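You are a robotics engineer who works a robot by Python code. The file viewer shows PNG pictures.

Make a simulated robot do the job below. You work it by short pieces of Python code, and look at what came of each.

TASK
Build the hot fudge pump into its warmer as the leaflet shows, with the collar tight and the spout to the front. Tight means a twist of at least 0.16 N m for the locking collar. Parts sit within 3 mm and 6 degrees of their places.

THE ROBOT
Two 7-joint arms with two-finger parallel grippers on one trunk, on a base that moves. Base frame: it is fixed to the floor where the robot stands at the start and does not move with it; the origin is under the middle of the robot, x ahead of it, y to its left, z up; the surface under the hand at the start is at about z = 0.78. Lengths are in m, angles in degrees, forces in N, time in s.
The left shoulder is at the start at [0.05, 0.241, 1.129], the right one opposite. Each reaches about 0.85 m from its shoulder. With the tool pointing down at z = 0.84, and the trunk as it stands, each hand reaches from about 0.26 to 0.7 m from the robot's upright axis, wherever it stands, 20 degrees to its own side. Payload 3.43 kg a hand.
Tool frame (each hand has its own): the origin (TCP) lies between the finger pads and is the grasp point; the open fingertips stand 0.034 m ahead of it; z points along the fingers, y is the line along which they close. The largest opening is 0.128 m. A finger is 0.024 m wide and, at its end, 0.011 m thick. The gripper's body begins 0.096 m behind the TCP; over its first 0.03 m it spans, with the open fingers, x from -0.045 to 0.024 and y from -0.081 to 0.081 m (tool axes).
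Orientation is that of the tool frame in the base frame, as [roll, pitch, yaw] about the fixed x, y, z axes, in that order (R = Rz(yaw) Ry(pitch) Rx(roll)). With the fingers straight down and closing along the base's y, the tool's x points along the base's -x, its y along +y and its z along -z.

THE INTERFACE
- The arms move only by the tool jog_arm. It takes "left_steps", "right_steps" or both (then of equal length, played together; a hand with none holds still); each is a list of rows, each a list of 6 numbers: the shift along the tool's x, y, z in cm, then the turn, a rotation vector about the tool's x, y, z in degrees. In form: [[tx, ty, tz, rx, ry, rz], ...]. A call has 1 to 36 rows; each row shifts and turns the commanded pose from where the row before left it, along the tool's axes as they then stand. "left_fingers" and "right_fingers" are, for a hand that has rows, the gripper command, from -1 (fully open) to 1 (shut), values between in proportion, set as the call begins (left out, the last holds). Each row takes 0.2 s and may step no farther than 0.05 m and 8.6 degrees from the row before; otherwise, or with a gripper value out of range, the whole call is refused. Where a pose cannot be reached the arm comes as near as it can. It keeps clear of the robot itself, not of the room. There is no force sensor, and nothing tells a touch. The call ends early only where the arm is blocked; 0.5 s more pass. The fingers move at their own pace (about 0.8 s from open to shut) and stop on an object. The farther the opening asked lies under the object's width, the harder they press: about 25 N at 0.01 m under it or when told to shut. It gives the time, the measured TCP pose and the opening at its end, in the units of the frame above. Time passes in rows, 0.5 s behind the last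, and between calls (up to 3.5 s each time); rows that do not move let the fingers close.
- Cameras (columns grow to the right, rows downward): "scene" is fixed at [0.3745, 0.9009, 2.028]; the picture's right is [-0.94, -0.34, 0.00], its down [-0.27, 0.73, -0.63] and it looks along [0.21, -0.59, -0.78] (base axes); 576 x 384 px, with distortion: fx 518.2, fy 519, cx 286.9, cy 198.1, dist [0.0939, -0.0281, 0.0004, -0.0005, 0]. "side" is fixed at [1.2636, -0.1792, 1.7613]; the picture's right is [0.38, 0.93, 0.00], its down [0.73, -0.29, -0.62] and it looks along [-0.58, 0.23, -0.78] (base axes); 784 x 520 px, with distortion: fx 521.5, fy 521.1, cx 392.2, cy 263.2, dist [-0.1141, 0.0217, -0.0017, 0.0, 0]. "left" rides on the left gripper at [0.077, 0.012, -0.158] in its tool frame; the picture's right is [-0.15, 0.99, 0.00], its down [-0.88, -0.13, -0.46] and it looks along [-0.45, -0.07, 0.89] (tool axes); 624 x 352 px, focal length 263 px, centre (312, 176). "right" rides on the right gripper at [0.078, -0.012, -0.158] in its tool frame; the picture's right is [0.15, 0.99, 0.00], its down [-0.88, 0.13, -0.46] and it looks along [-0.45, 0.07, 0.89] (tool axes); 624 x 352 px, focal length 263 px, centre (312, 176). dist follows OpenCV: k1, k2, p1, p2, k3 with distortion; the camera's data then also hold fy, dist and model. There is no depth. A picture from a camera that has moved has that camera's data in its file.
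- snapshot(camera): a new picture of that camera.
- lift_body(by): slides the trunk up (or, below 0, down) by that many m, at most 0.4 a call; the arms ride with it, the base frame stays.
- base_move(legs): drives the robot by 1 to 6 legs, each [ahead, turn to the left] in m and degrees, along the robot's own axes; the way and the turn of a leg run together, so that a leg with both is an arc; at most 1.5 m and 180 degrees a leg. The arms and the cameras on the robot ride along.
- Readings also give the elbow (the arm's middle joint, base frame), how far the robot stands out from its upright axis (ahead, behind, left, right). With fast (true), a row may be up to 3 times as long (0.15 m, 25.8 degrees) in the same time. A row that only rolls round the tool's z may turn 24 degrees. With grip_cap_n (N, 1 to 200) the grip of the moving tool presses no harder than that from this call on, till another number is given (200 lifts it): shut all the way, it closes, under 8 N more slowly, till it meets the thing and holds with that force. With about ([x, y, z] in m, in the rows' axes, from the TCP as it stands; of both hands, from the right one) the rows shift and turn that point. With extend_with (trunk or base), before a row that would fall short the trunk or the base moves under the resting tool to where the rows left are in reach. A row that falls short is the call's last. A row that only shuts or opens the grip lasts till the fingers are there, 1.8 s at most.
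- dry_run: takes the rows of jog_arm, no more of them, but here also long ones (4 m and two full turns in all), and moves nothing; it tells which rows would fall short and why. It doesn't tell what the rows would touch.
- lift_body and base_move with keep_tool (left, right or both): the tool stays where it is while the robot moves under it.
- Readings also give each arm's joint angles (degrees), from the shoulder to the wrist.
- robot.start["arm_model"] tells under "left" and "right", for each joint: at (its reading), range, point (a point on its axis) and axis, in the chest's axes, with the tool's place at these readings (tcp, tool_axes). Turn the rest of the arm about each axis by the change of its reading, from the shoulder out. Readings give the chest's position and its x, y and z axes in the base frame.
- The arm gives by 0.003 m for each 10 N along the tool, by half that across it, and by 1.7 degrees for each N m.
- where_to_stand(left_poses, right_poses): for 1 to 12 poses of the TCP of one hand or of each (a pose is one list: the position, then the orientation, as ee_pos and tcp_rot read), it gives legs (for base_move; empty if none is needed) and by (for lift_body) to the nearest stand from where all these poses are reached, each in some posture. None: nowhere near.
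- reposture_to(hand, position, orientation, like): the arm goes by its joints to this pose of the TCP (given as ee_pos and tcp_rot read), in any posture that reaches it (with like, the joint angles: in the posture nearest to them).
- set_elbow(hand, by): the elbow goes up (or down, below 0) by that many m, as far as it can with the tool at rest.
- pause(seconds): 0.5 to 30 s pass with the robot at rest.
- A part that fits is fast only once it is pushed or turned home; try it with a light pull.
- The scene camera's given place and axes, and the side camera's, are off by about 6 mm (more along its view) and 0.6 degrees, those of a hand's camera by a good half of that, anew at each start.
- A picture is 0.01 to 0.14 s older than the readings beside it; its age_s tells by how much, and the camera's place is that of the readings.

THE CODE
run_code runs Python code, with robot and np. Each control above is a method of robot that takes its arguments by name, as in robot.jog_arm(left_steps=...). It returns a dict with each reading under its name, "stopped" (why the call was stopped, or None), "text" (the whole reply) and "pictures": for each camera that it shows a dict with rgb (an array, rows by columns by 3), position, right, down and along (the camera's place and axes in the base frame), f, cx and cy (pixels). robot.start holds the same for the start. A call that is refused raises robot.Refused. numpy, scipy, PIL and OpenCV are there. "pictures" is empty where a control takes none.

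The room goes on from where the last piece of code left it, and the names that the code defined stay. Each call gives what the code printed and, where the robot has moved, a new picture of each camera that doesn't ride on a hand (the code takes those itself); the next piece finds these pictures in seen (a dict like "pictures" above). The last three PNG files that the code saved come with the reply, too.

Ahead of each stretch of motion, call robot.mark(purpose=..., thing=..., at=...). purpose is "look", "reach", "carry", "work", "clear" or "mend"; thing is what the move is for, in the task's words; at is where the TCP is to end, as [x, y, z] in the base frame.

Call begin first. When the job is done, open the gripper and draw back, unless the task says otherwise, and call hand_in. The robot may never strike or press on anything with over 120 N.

Request:
begin()

```text
The code runs in /workdir/runs/start0.
clock: 0.0
left_ee_pos: [0.4416, 0.0162, 1.167]
left_tcp_rot: [-180.0, 0.0, -179.9]
left_opening: 0.1281
left_joint angles: [127.9, 8.3, -94.5, 68.4, -55.1, 104.3, -116.8]
left_elbow: [0.2974, 0.2661, 1.3198]
right_ee_pos: [0.3955, -0.344, 1.1688]
right_tcp_rot: [180.0, -0.1, 179.9]
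right_opening: 0.128
right_joint angles: [-22.5, 128.7, 48.0, 91.5, -52.5, 105.4, -149.7]
right_elbow: [0.1425, -0.4751, 1.3129]
trunk travel left (down, up): [-0.3, 0.101]
robot x, y, heading: [-0.0022, 0.0005, -0.2]
stands out: [0.486, 0.28, 0.33, 0.546]
chest position: [-0.0006, -0.0005, 1.1285]
chest axes: [[1.0, 0.0, 0.0], [0.0, 1.0, 0.0], [0.0, 0.0, 1.0]]
at 0 s; pictures: scene, side
```

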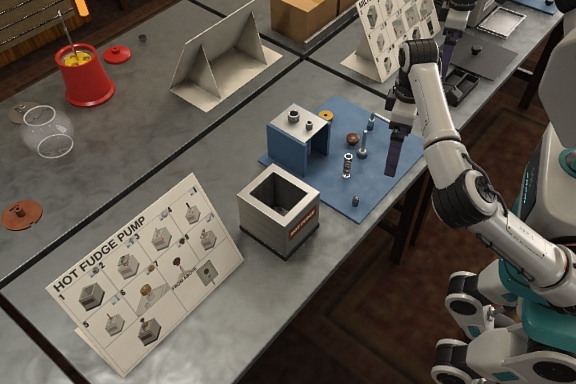

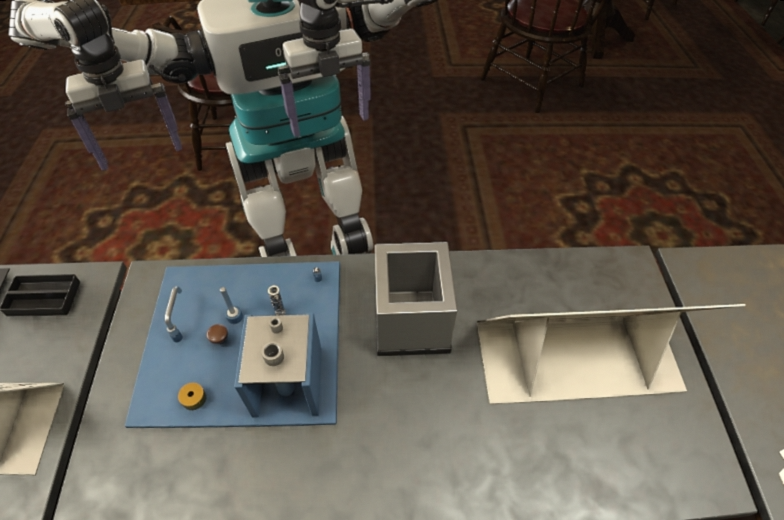

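```python
import numpy as np, cv2
from PIL import Image
print(robot.start.keys())
print(robot.start['text'] if 'text' in robot.start else '')
P={}
for c in ['scene','side','left','right']:
    r=robot.snapshot(camera=c)
    P[c]=r['pictures'][c]
    print(c,{k:v for k,v in P[c].items() if k!='rgb'})
def save(name,img,box=None,s=1):
    im=Image.fromarray(np.asarray(img).astype(np.uint8))
    if box: im=im.crop(box)
    im=im.resize((int(im.width*s),int(im.height*s)),Image.LANCZOS)
    im.save(name)
save('a.png',P['scene']['rgb'],(30,160,260,384),5)
save('b.png',P['left']['rgb'],None,2)
save('c.png',P['right']['rgb'],None,2)
print(robot.start['arm_model'])
```

```text
dict_keys(['stopped', 'text', 'clock', 'left_ee_pos', 'left_tcp_rot', 'left_opening', 'left_joint angles', 'left_elbow', 'right_ee_pos', 'right_tcp_rot', 'right_opening', 'right_joint angles', 'right_elbow', 'trunk travel left (down, up)', 'robot x, y, heading', 'stands out', 'chest position', 'chest axes', 'pictures', 'arm_model'])
clock: 0.0
left_ee_pos: [0.4416, 0.0162, 1.167]
left_tcp_rot: [-180.0, 0.0, -179.9]
left_opening: 0.1281
left_joint angles: [127.9, 8.3, -94.5, 68.4, -55.1, 104.3, -116.8]
left_elbow: [0.2974, 0.2661, 1.3198]
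right_ee_pos: [0.3955, -0.344, 1.1688]
right_tcp_rot: [180.0, -0.1, 179.9]
right_opening: 0.128
right_joint angles: [-22.5, 128.7, 48.0, 91.5, -52.5, 105.4, -149.7]
right_elbow: [0.1425, -0.4751, 1.3129]
trunk travel left (down, up): [-0.3, 0.101]
robot x, y, heading: [-0.0022, 0.0005, -0.2]
stands out: [0.486, 0.28, 0.33, 0.546]
chest position: [-0.0006, -0.0005, 1.1285]
chest axes: [[1.0, 0.0, 0.0], [0.0, 1.0, 0.0], [0.0, 0.0, 1.0]]
scene {'position': array([0.3745, 0.9009, 2.028 ]), 'right': array([-0.9401, -0.341 ,  0.    ]), 'down': array([-0.266 ,  0.7335, -0.6255]), 'along': array([ 0.2133, -0.588 , -0.7802]), 'f': 518.2, 'cx': 286.9, 'cy': 198.1, 'fy': 519.0, 'dist': array([ 0.0939, -0.0281,  0.0004, -0.0005,  0.    ]), 'model': 'radial', 'age_s': 0.037}
side {'position': array([ 1.2636, -0.1792,  1.7613]), 'right': array([0.3756, 0.9268, 0.    ]), 'down': array([ 0.7267, -0.2945, -0.6207]), 'along': array([-0.5752,  0.2331, -0.7841]), 'f': 521.5, 'cx': 392.2, 'cy': 263.2, 'fy': 521.1, 'dist': array([-0.1141,  0.0217, -0.0017,  0.    ,  0.    ]), 'model': 'radial', 'age_s': 0.026}
left {'position': array([0.3626, 0.0292, 1.3262]), 'right': array([ 0.143 ,  0.9897, -0.0013]), 'down': array([ 0.8803, -0.1266,  0.4573]), 'along': array([ 0.4524, -0.0665, -0.8894]), 'f': 263.3, 'cx': 312.0, 'cy': 176.0, 'age_s': 0.054}
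right {'position': array([ 0.3188, -0.3555,  1.3277]), 'right': array([-0.1454,  0.9894,  0.0018]), 'down': array([0.8807, 0.1285, 0.4559]), 'along': array([ 0.4508,  0.0679, -0.89  ]), 'f': 263.3, 'cx': 312.0, 'cy': 176.0, 'age_s': 0.045}
{'left': {'at': [127.89, 8.34, -94.52, 68.4, -55.06, 104.32, -116.85], 'range': [[-66.0, 170.0], [-23.0, 147.0], [-147.0, 147.0], [2.0, 144.0], [-164.0, 164.0], [-115.0, 115.0], [-172.0, 172.0]], 'point': [[0.05, 0.1767, 0.0], [0.05, 0.2411, 0.0], [0.1226, 0.2546, 0.0565], [0.2953, 0.2664, 0.1889], [0.3508, 0.1934, 0.2238], [0.4402, 0.0172, 0.2745], [0.4403, 0.0172, 0.2195]], 'axis': [[0.0, -1.0, 0.0], [-0.6141, 0.0, 0.7892], [-0.7809, -0.145, -0.6076], [0.6032, 0.078, -0.7938], [-0.4386, 0.8637, -0.2484], [0.8916, 0.4529, 0.0005], [-0.0009, 0.0007, 1.0]], 'slides': [False, False, False, False, False, False, False], 'tcp': [0.4404, 0.0171, 0.0385], 'tool_axes': [[-1.0, -0.0014, -0.0009], [-0.0014, 1.0, -0.0007], [0.0009, -0.0007, -1.0]]}, 'right': {'at': [-22.45, 128.72, 48.03, 91.51, -52.48, 105.37, -149.66], 'range': [[-66.0, 170.0], [-23.0, 147.0], [-147.0, 147.0], [2.0, 144.0], [-164.0, 164.0], [-115.0, 115.0], [-172.0, 172.0]], 'point': [[0.05, -0.1768, 0.0], [0.05, -0.2412, 0.0], [0.0722, -0.3137, 0.0538], [0.1408, -0.4737, 0.1848], [0.226, -0.4425, 0.222], [0.396, -0.3435, 0.2761], [0.3959, -0.3433, 0.2211]], 'axis': [[0.0, -1.0, 0.0], [-0.9242, 0.0, 0.3819], [0.2389, -0.7802, 0.5781], [-0.4878, 0.4183, 0.7662], [0.8331, 0.4854, 0.2654], [-0.504, 0.8637, 0.0025], [-0.001, 0.0023, -1.0]], 'slides': [False, False, False, False, False, False, False], 'tcp': [0.3957, -0.3429, 0.0402], 'tool_axes': [[-1.0, 0.0013, 0.001], [0.0013, 1.0, 0.0023], [-0.001, 0.0023, -1.0]]}}
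at 0 s; pictures: a.png, b.png, c.png
```

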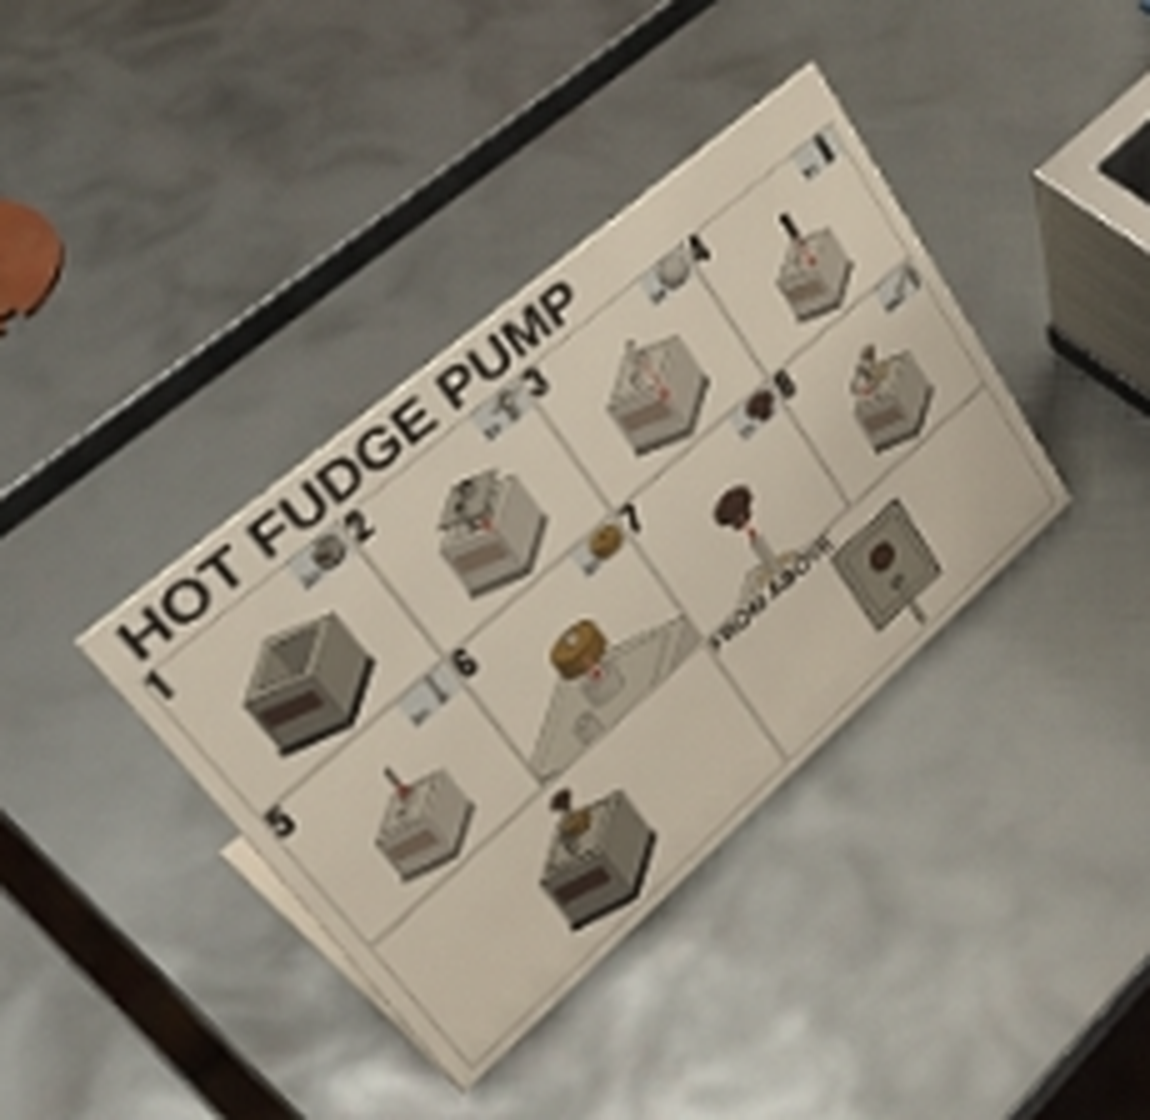

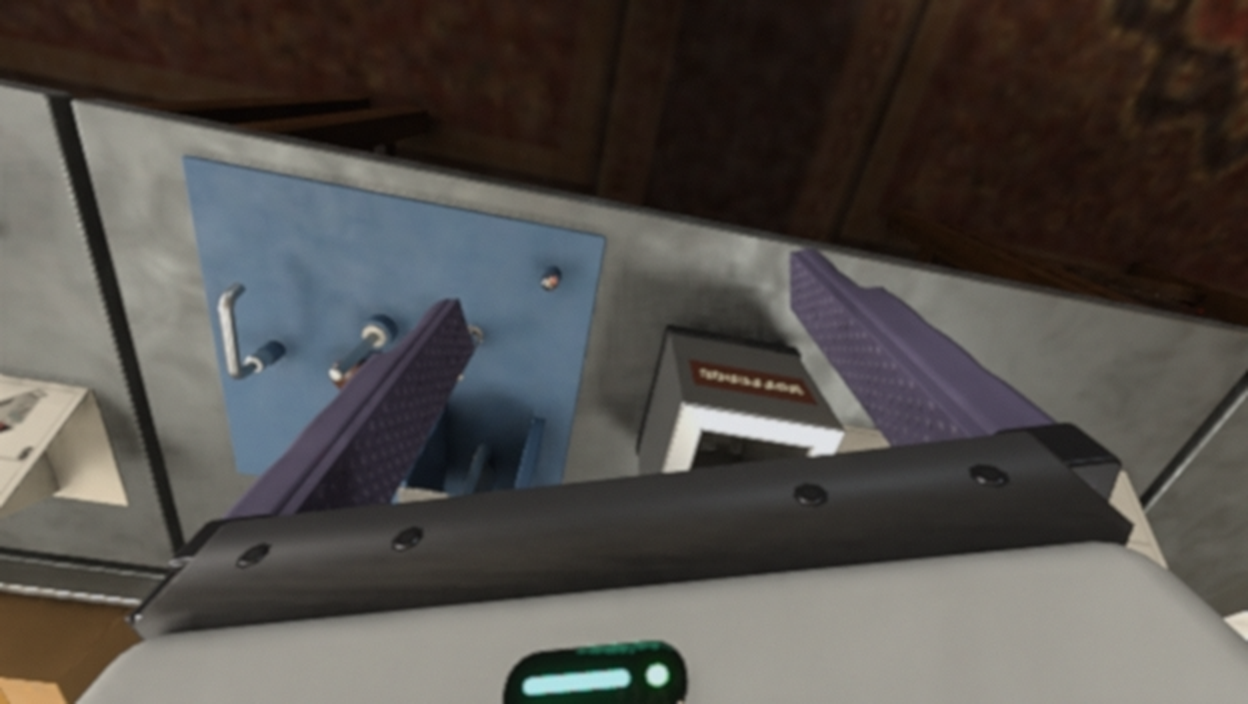

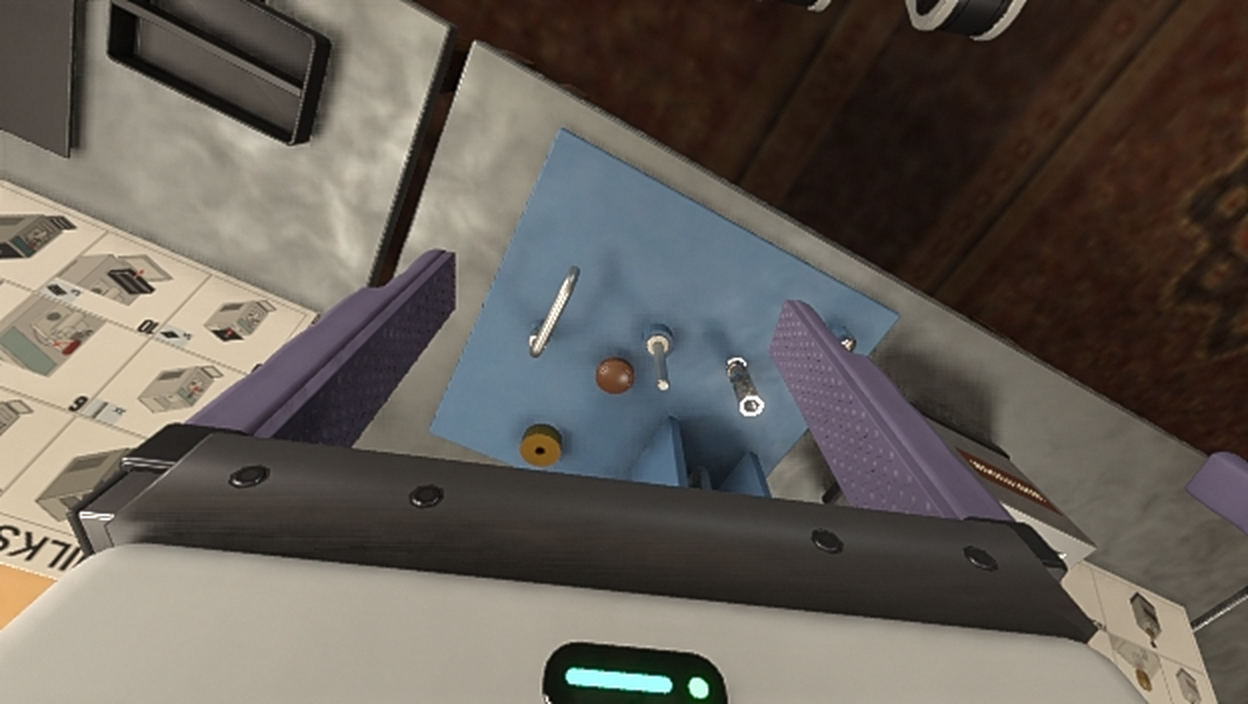

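```python
def avg(c,n=12):
    L=[robot.snapshot(camera=c)['pictures'][c] for i in range(n)]
    d=dict(L[0]); d['rgb']=np.mean([l['rgb'].astype(float) for l in L],0); return d
A={c:avg(c) for c in ['scene','side','left','right']}
src=np.float32([[45.5,287.5],[192.5,172.5],[244,259.5],[123.5,378]])
W,H=1500,1100
M=cv2.getPerspectiveTransform(src-0.5,np.float32([[0,0],[W,0],[W,H],[0,H]]))
w=cv2.warpPerspective(A['scene']['rgb'].astype(np.float32),M,(W,H),flags=cv2.INTER_LANCZOS4)
save('a.png',np.clip(w*1.2,0,255))
save('b.png',A['side']['rgb'],(120,230,470,440),4)
save('c.png',A['scene']['rgb'],(225,85,435,270),6)
```

```text
at 0 s; pictures: a.png, b.png, c.png
```

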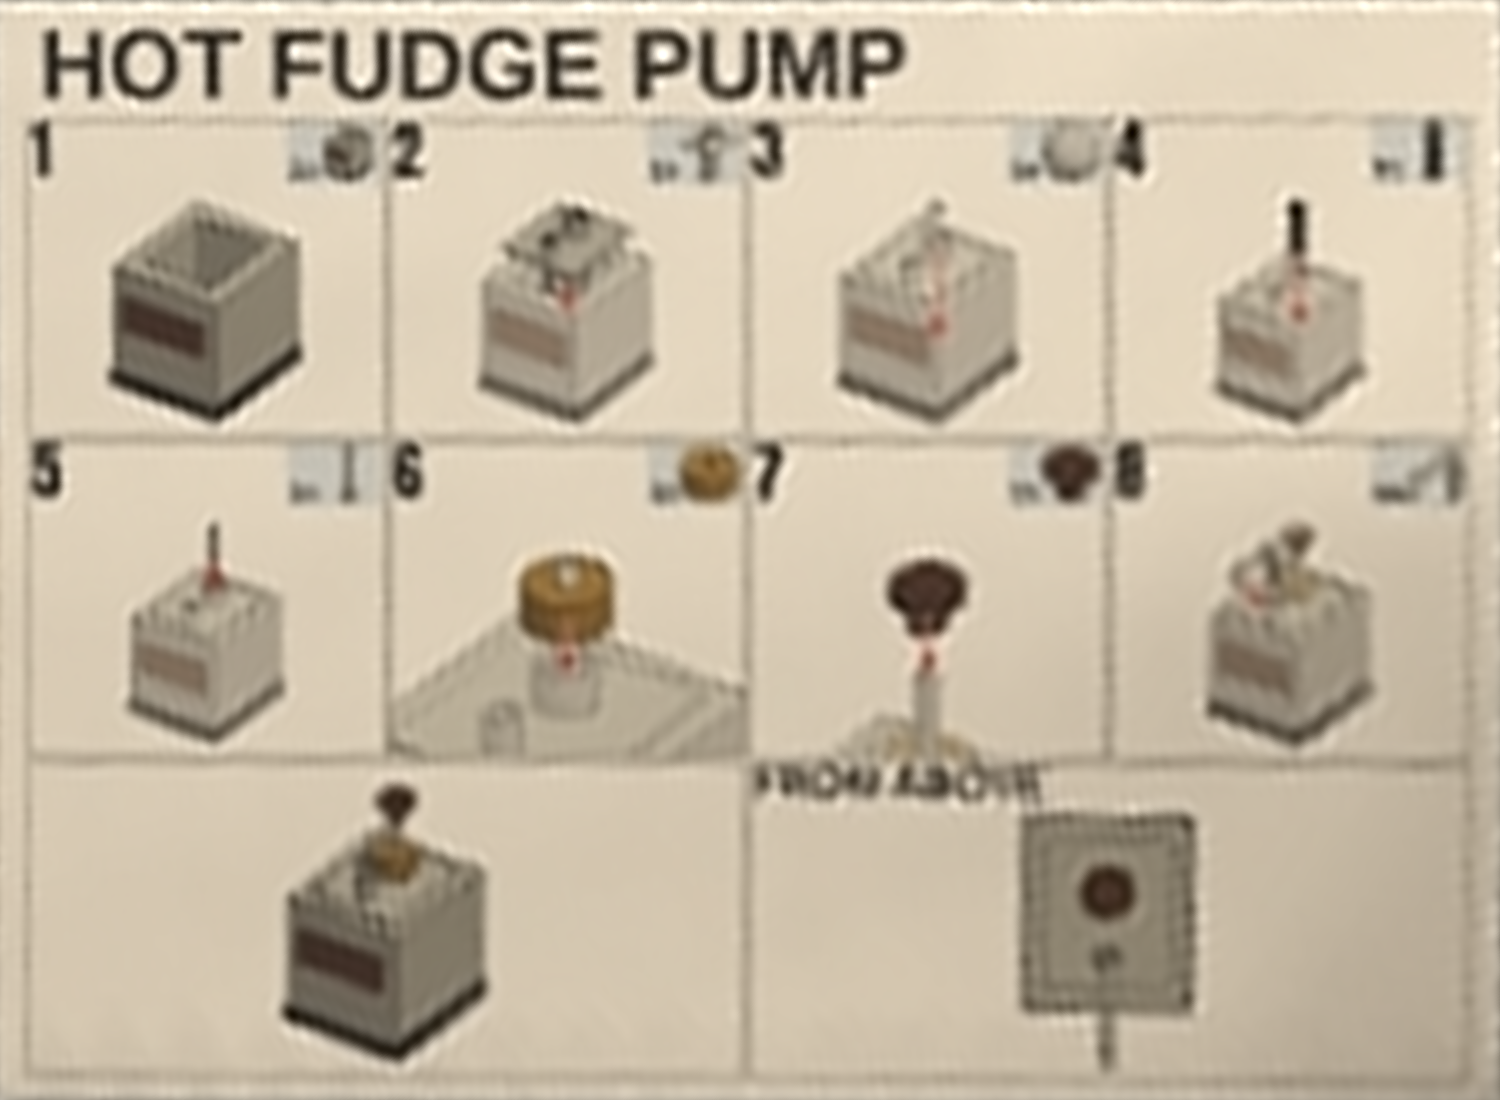

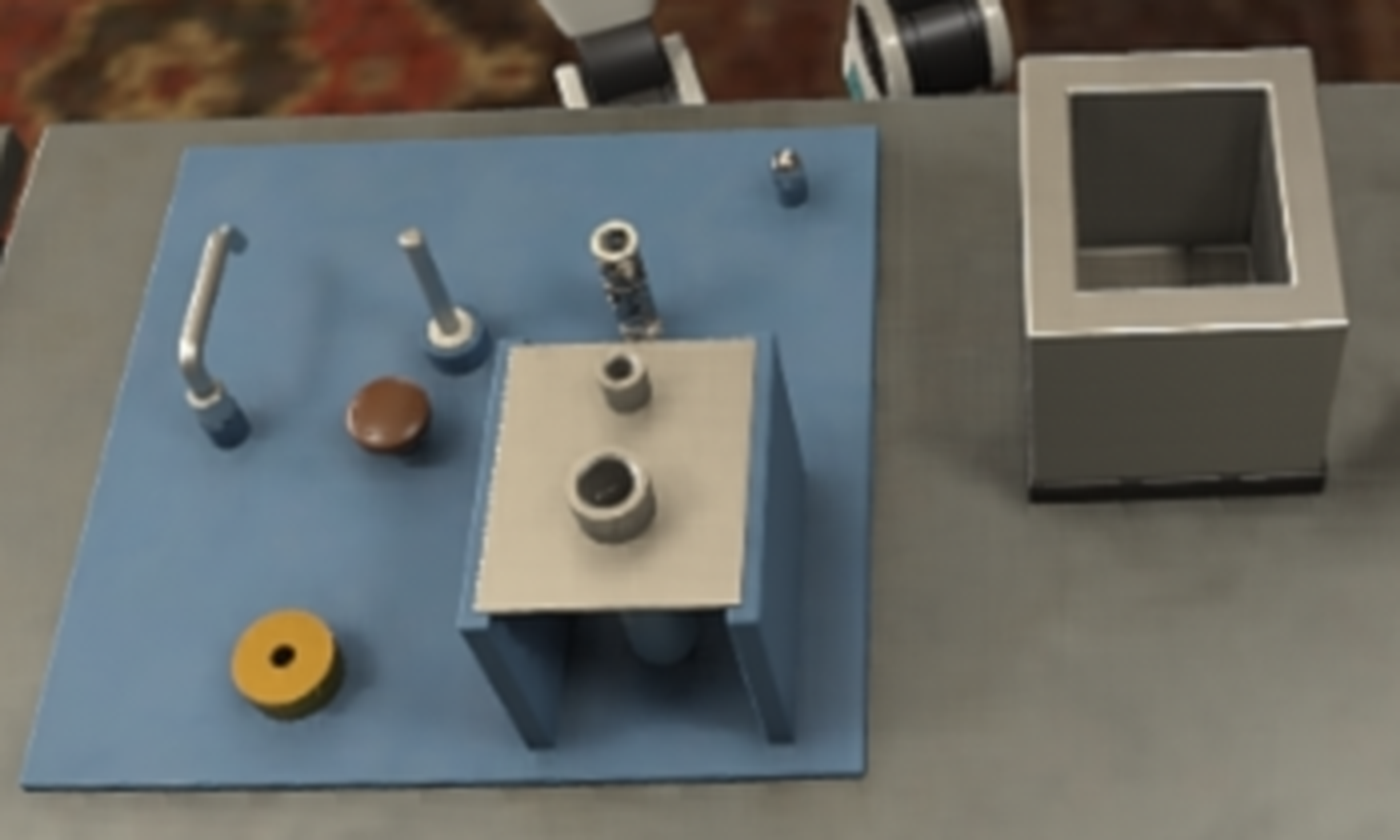

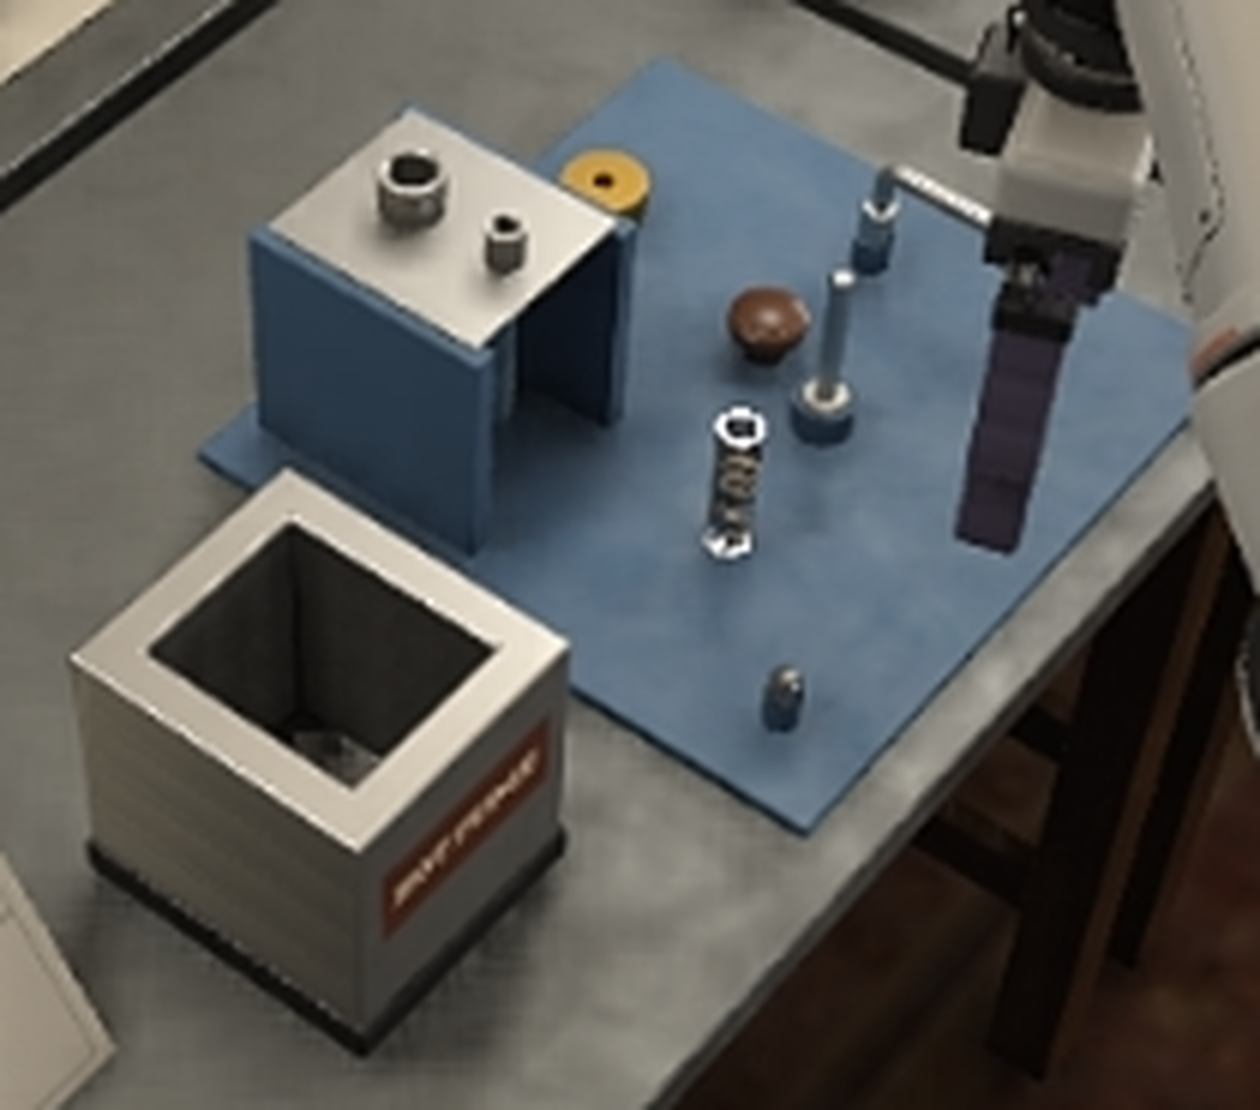

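```python
from scipy.spatial.transform import Rotation as Rot
from scipy.optimize import least_squares
from PIL import ImageDraw
def camR(c): return np.array([c['right'],c['down'],c['along']],float)
def Kd(c):
    K=np.array([[c['f'],0,c['cx']],[0,c.get('fy',c['f']),c['cy']],[0,0,1.]]); return K,np.array(c.get('dist',np.zeros(5)),float)
def proj(c,X):
    X=np.atleast_2d(np.array(X,float)); Y=(X-c['position'])@camR(c).T
    K,d=Kd(c); p,_=cv2.projectPoints(Y,np.zeros(3),np.zeros(3),K,d); return p.reshape(-1,2)
def ray(c,uv):
    K,d=Kd(c); p=cv2.undistortPointsIter(np.array([[uv]],float),K,d,None,None,(3,50,1e-9)).ravel()
    v=np.array([p[0],p[1],1])@camR(c); return v/np.linalg.norm(v)
def onz(c,uv,z):
    v=ray(c,uv); o=np.array(c['position']); return o+v*(z-o[2])/v[2]
def tri(obs):
    Aa=np.zeros((3,3));b=np.zeros(3)
    for c,uv in obs:
        v=ray(c,uv);Mx=np.eye(3)-np.outer(v,v);Aa+=Mx;b+=Mx@np.array(c['position'])
    X=np.linalg.solve(Aa,b); return X,[np.round(proj(c,X)[0]-uv,1) for c,uv in obs]
def zoom(name,c,box,s,step=10,pts=None,lines=None,gain=1.0,gamma=1.0):
    # pixel centres at integer coords
    img=np.clip(255*(np.clip(np.asarray(c['rgb'],float)*gain,0,255)/255)**gamma,0,255).astype(np.uint8)
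    im=Image.fromarray(img).crop(box); im=im.resize((im.width*s,im.height*s),Image.BICUBIC)
    d=ImageDraw.Draw(im); T=lambda u,v:((u-box[0]+.5)*s,(v-box[1]+.5)*s)
    if step:
        for u in range(-(-box[0]//step)*step,box[2],step):
            x,_=T(u,0); d.line([x,0,x,8],fill='yellow'); d.text((x+2,8),str(u),fill='yellow')
            for v in range(-(-box[1]//step)*step,box[3],step):
                x,y=T(u,v); d.ellipse([x-1,y-1,x+1,y+1],fill='yellow')
        for v in range(-(-box[1]//step)*step,box[3],step):
            _,y=T(0,v); d.line([0,y,8,y],fill='yellow'); d.text((9,y-5),str(v),fill='yellow')
    for p in (pts if pts is not None else []):
        x,y=T(*p); d.ellipse([x-1.5,y-1.5,x+1.5,y+1.5],fill='red')
    for L in (lines or []):
        d.line([T(*p) for p in L],fill=(255,0,0),width=1)
    im.save(name)
zoom('a.png',A['side'],(150,250,340,430),7)
zoom('b.png',A['scene'],(250,90,400,230),9)
zoom('c.png',A['right'],(205,55,455,255),6)
```

```text
at 0 s; pictures: a.png, b.png, c.png
```

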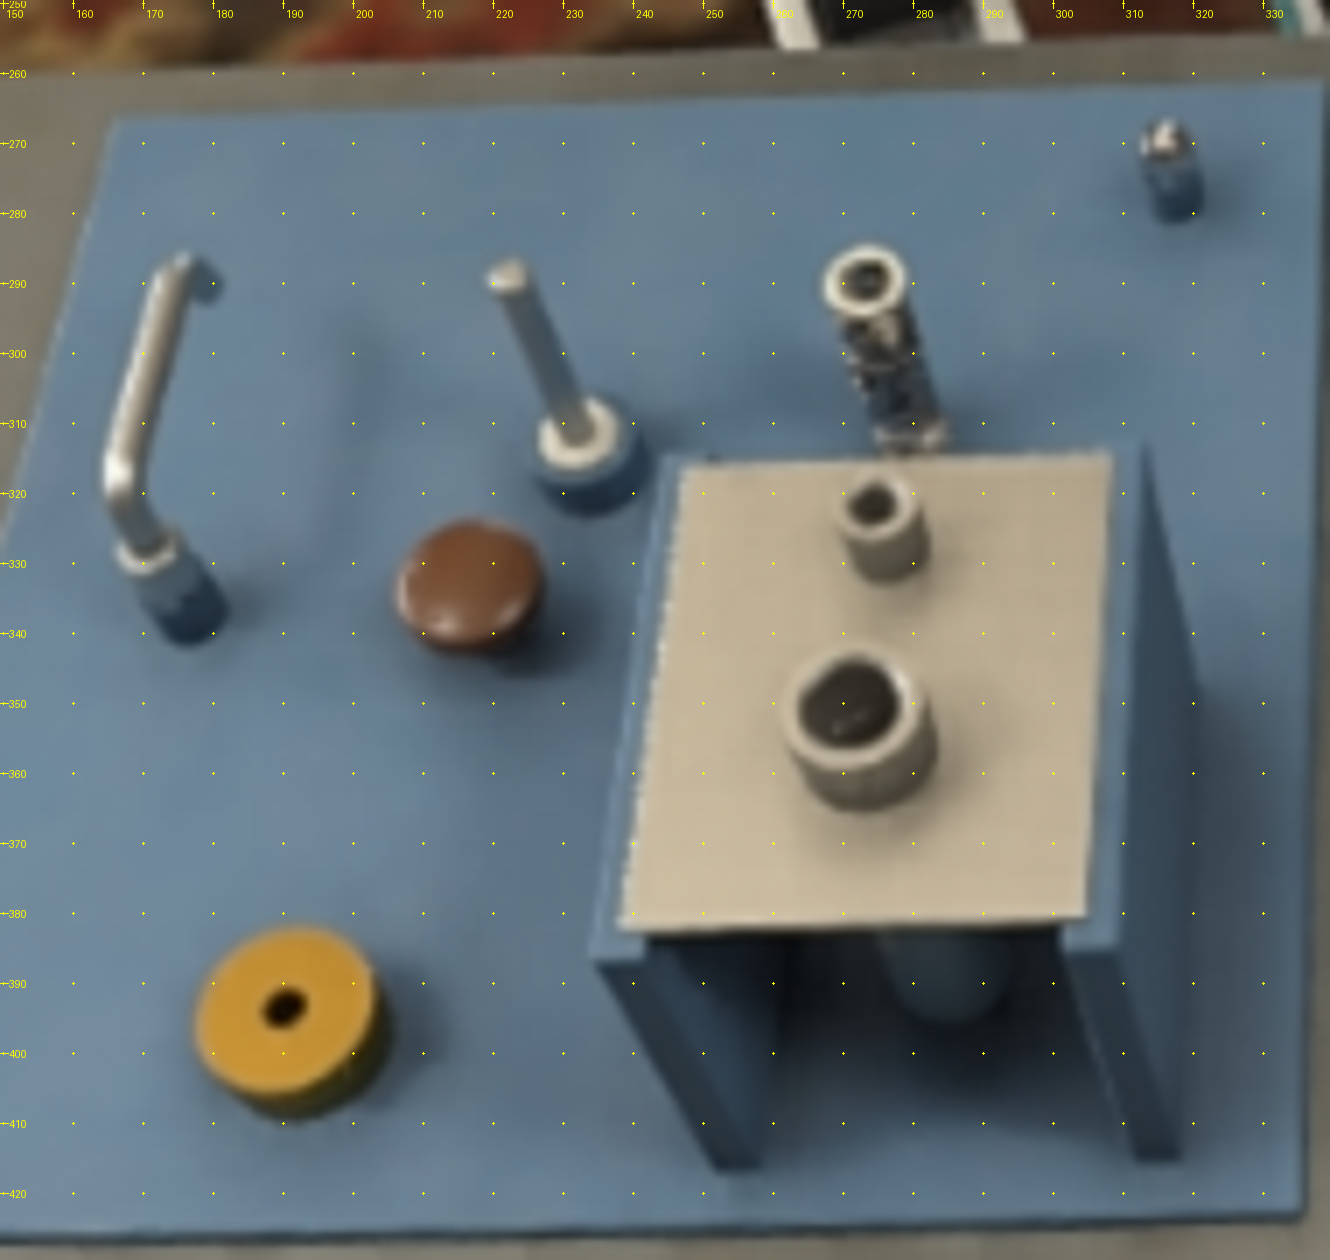

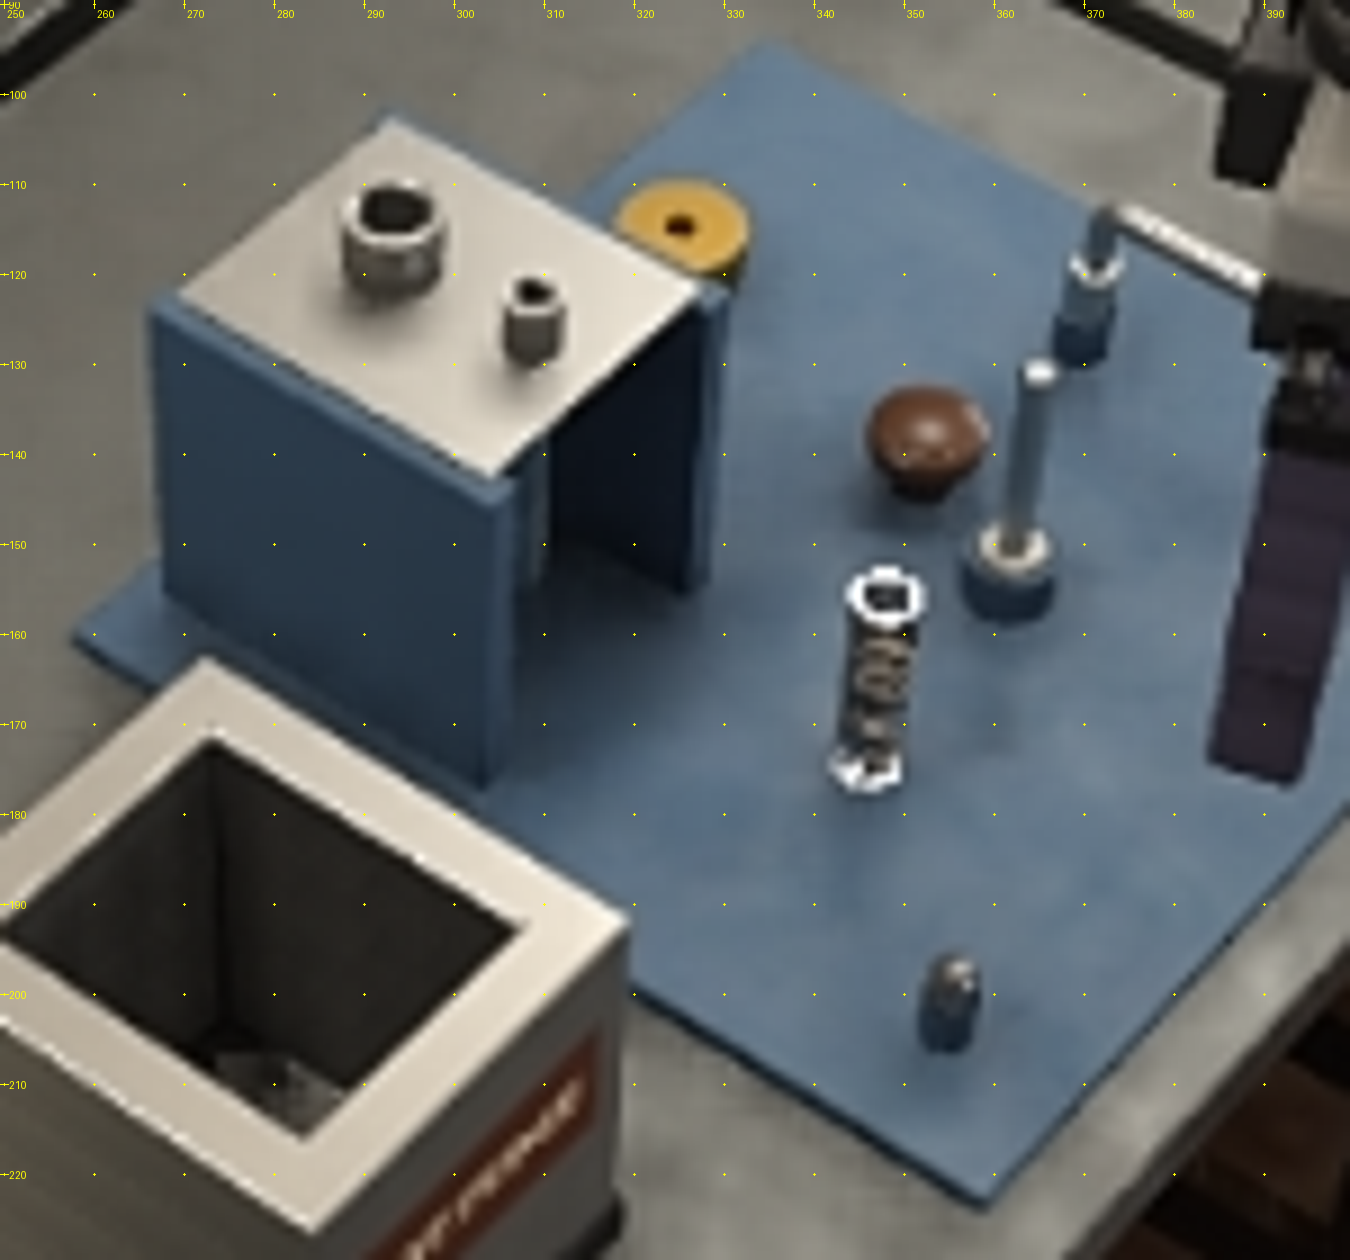

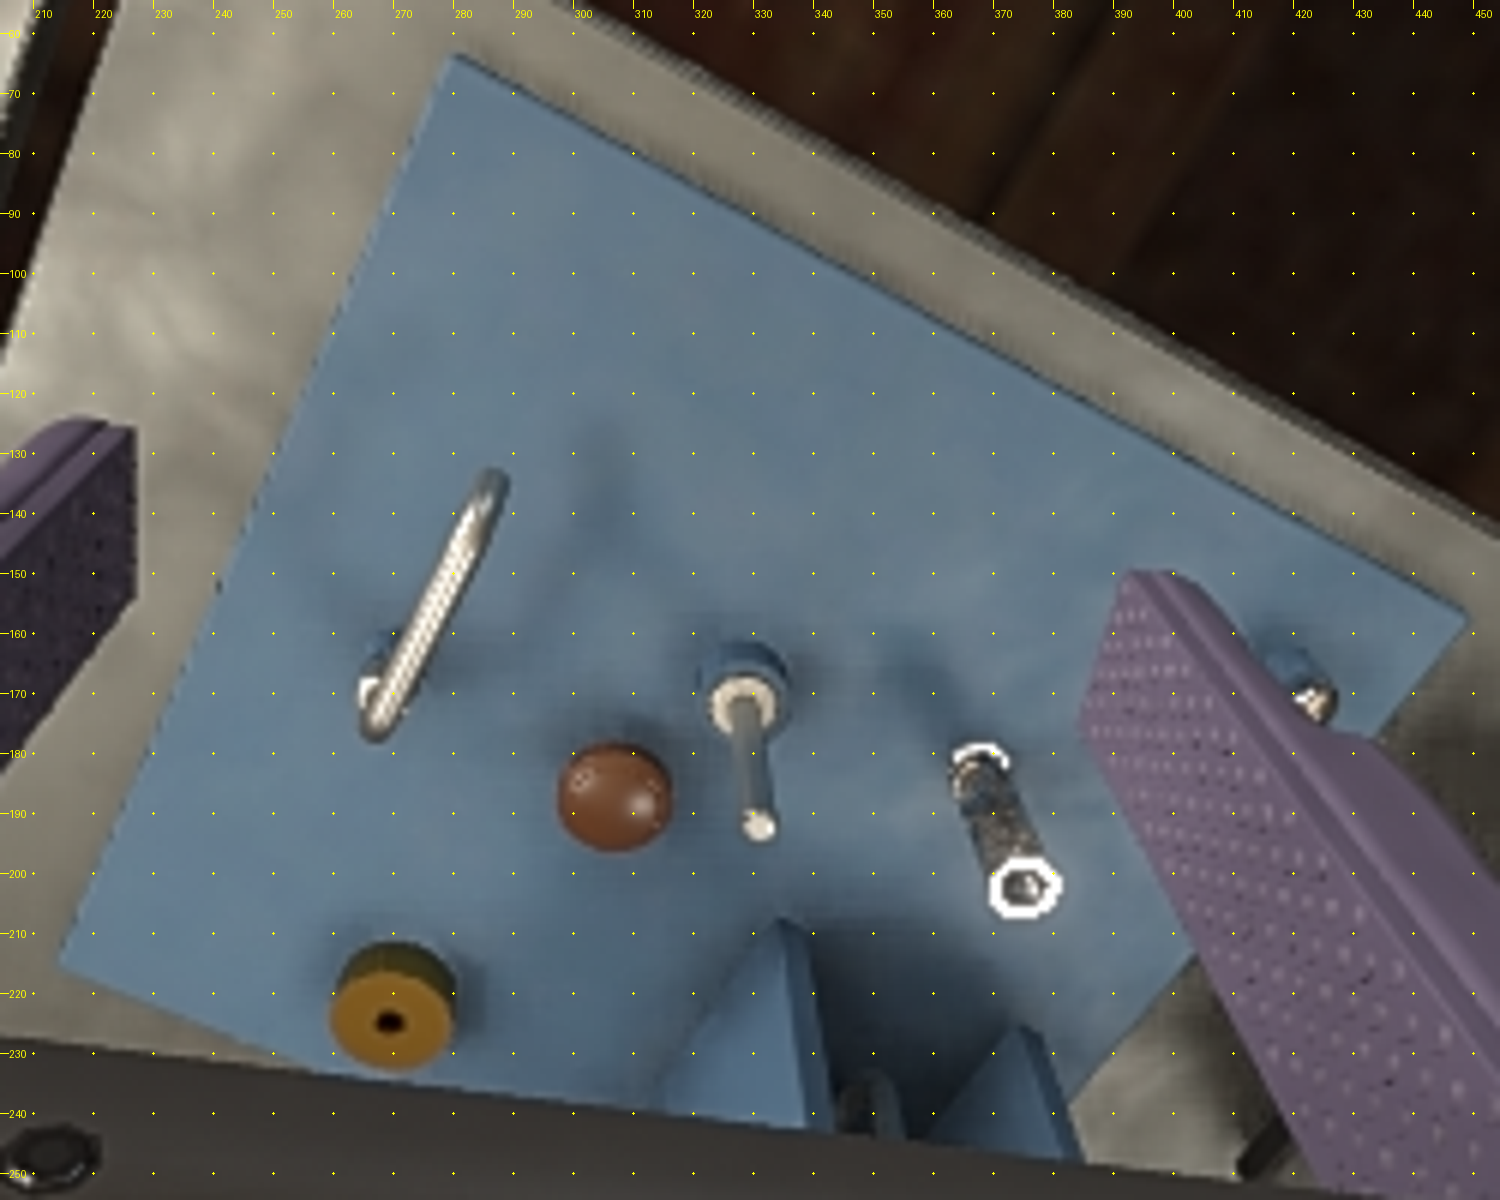

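```python
zoom('a.png',A['side'],(325,230,475,365),9)
zoom('b.png',A['scene'],(225,150,335,270),10)
zoom('c.png',A['left'],(80,65,440,255),4)
```

```text
at 0 s; pictures: a.png, b.png, c.png
```

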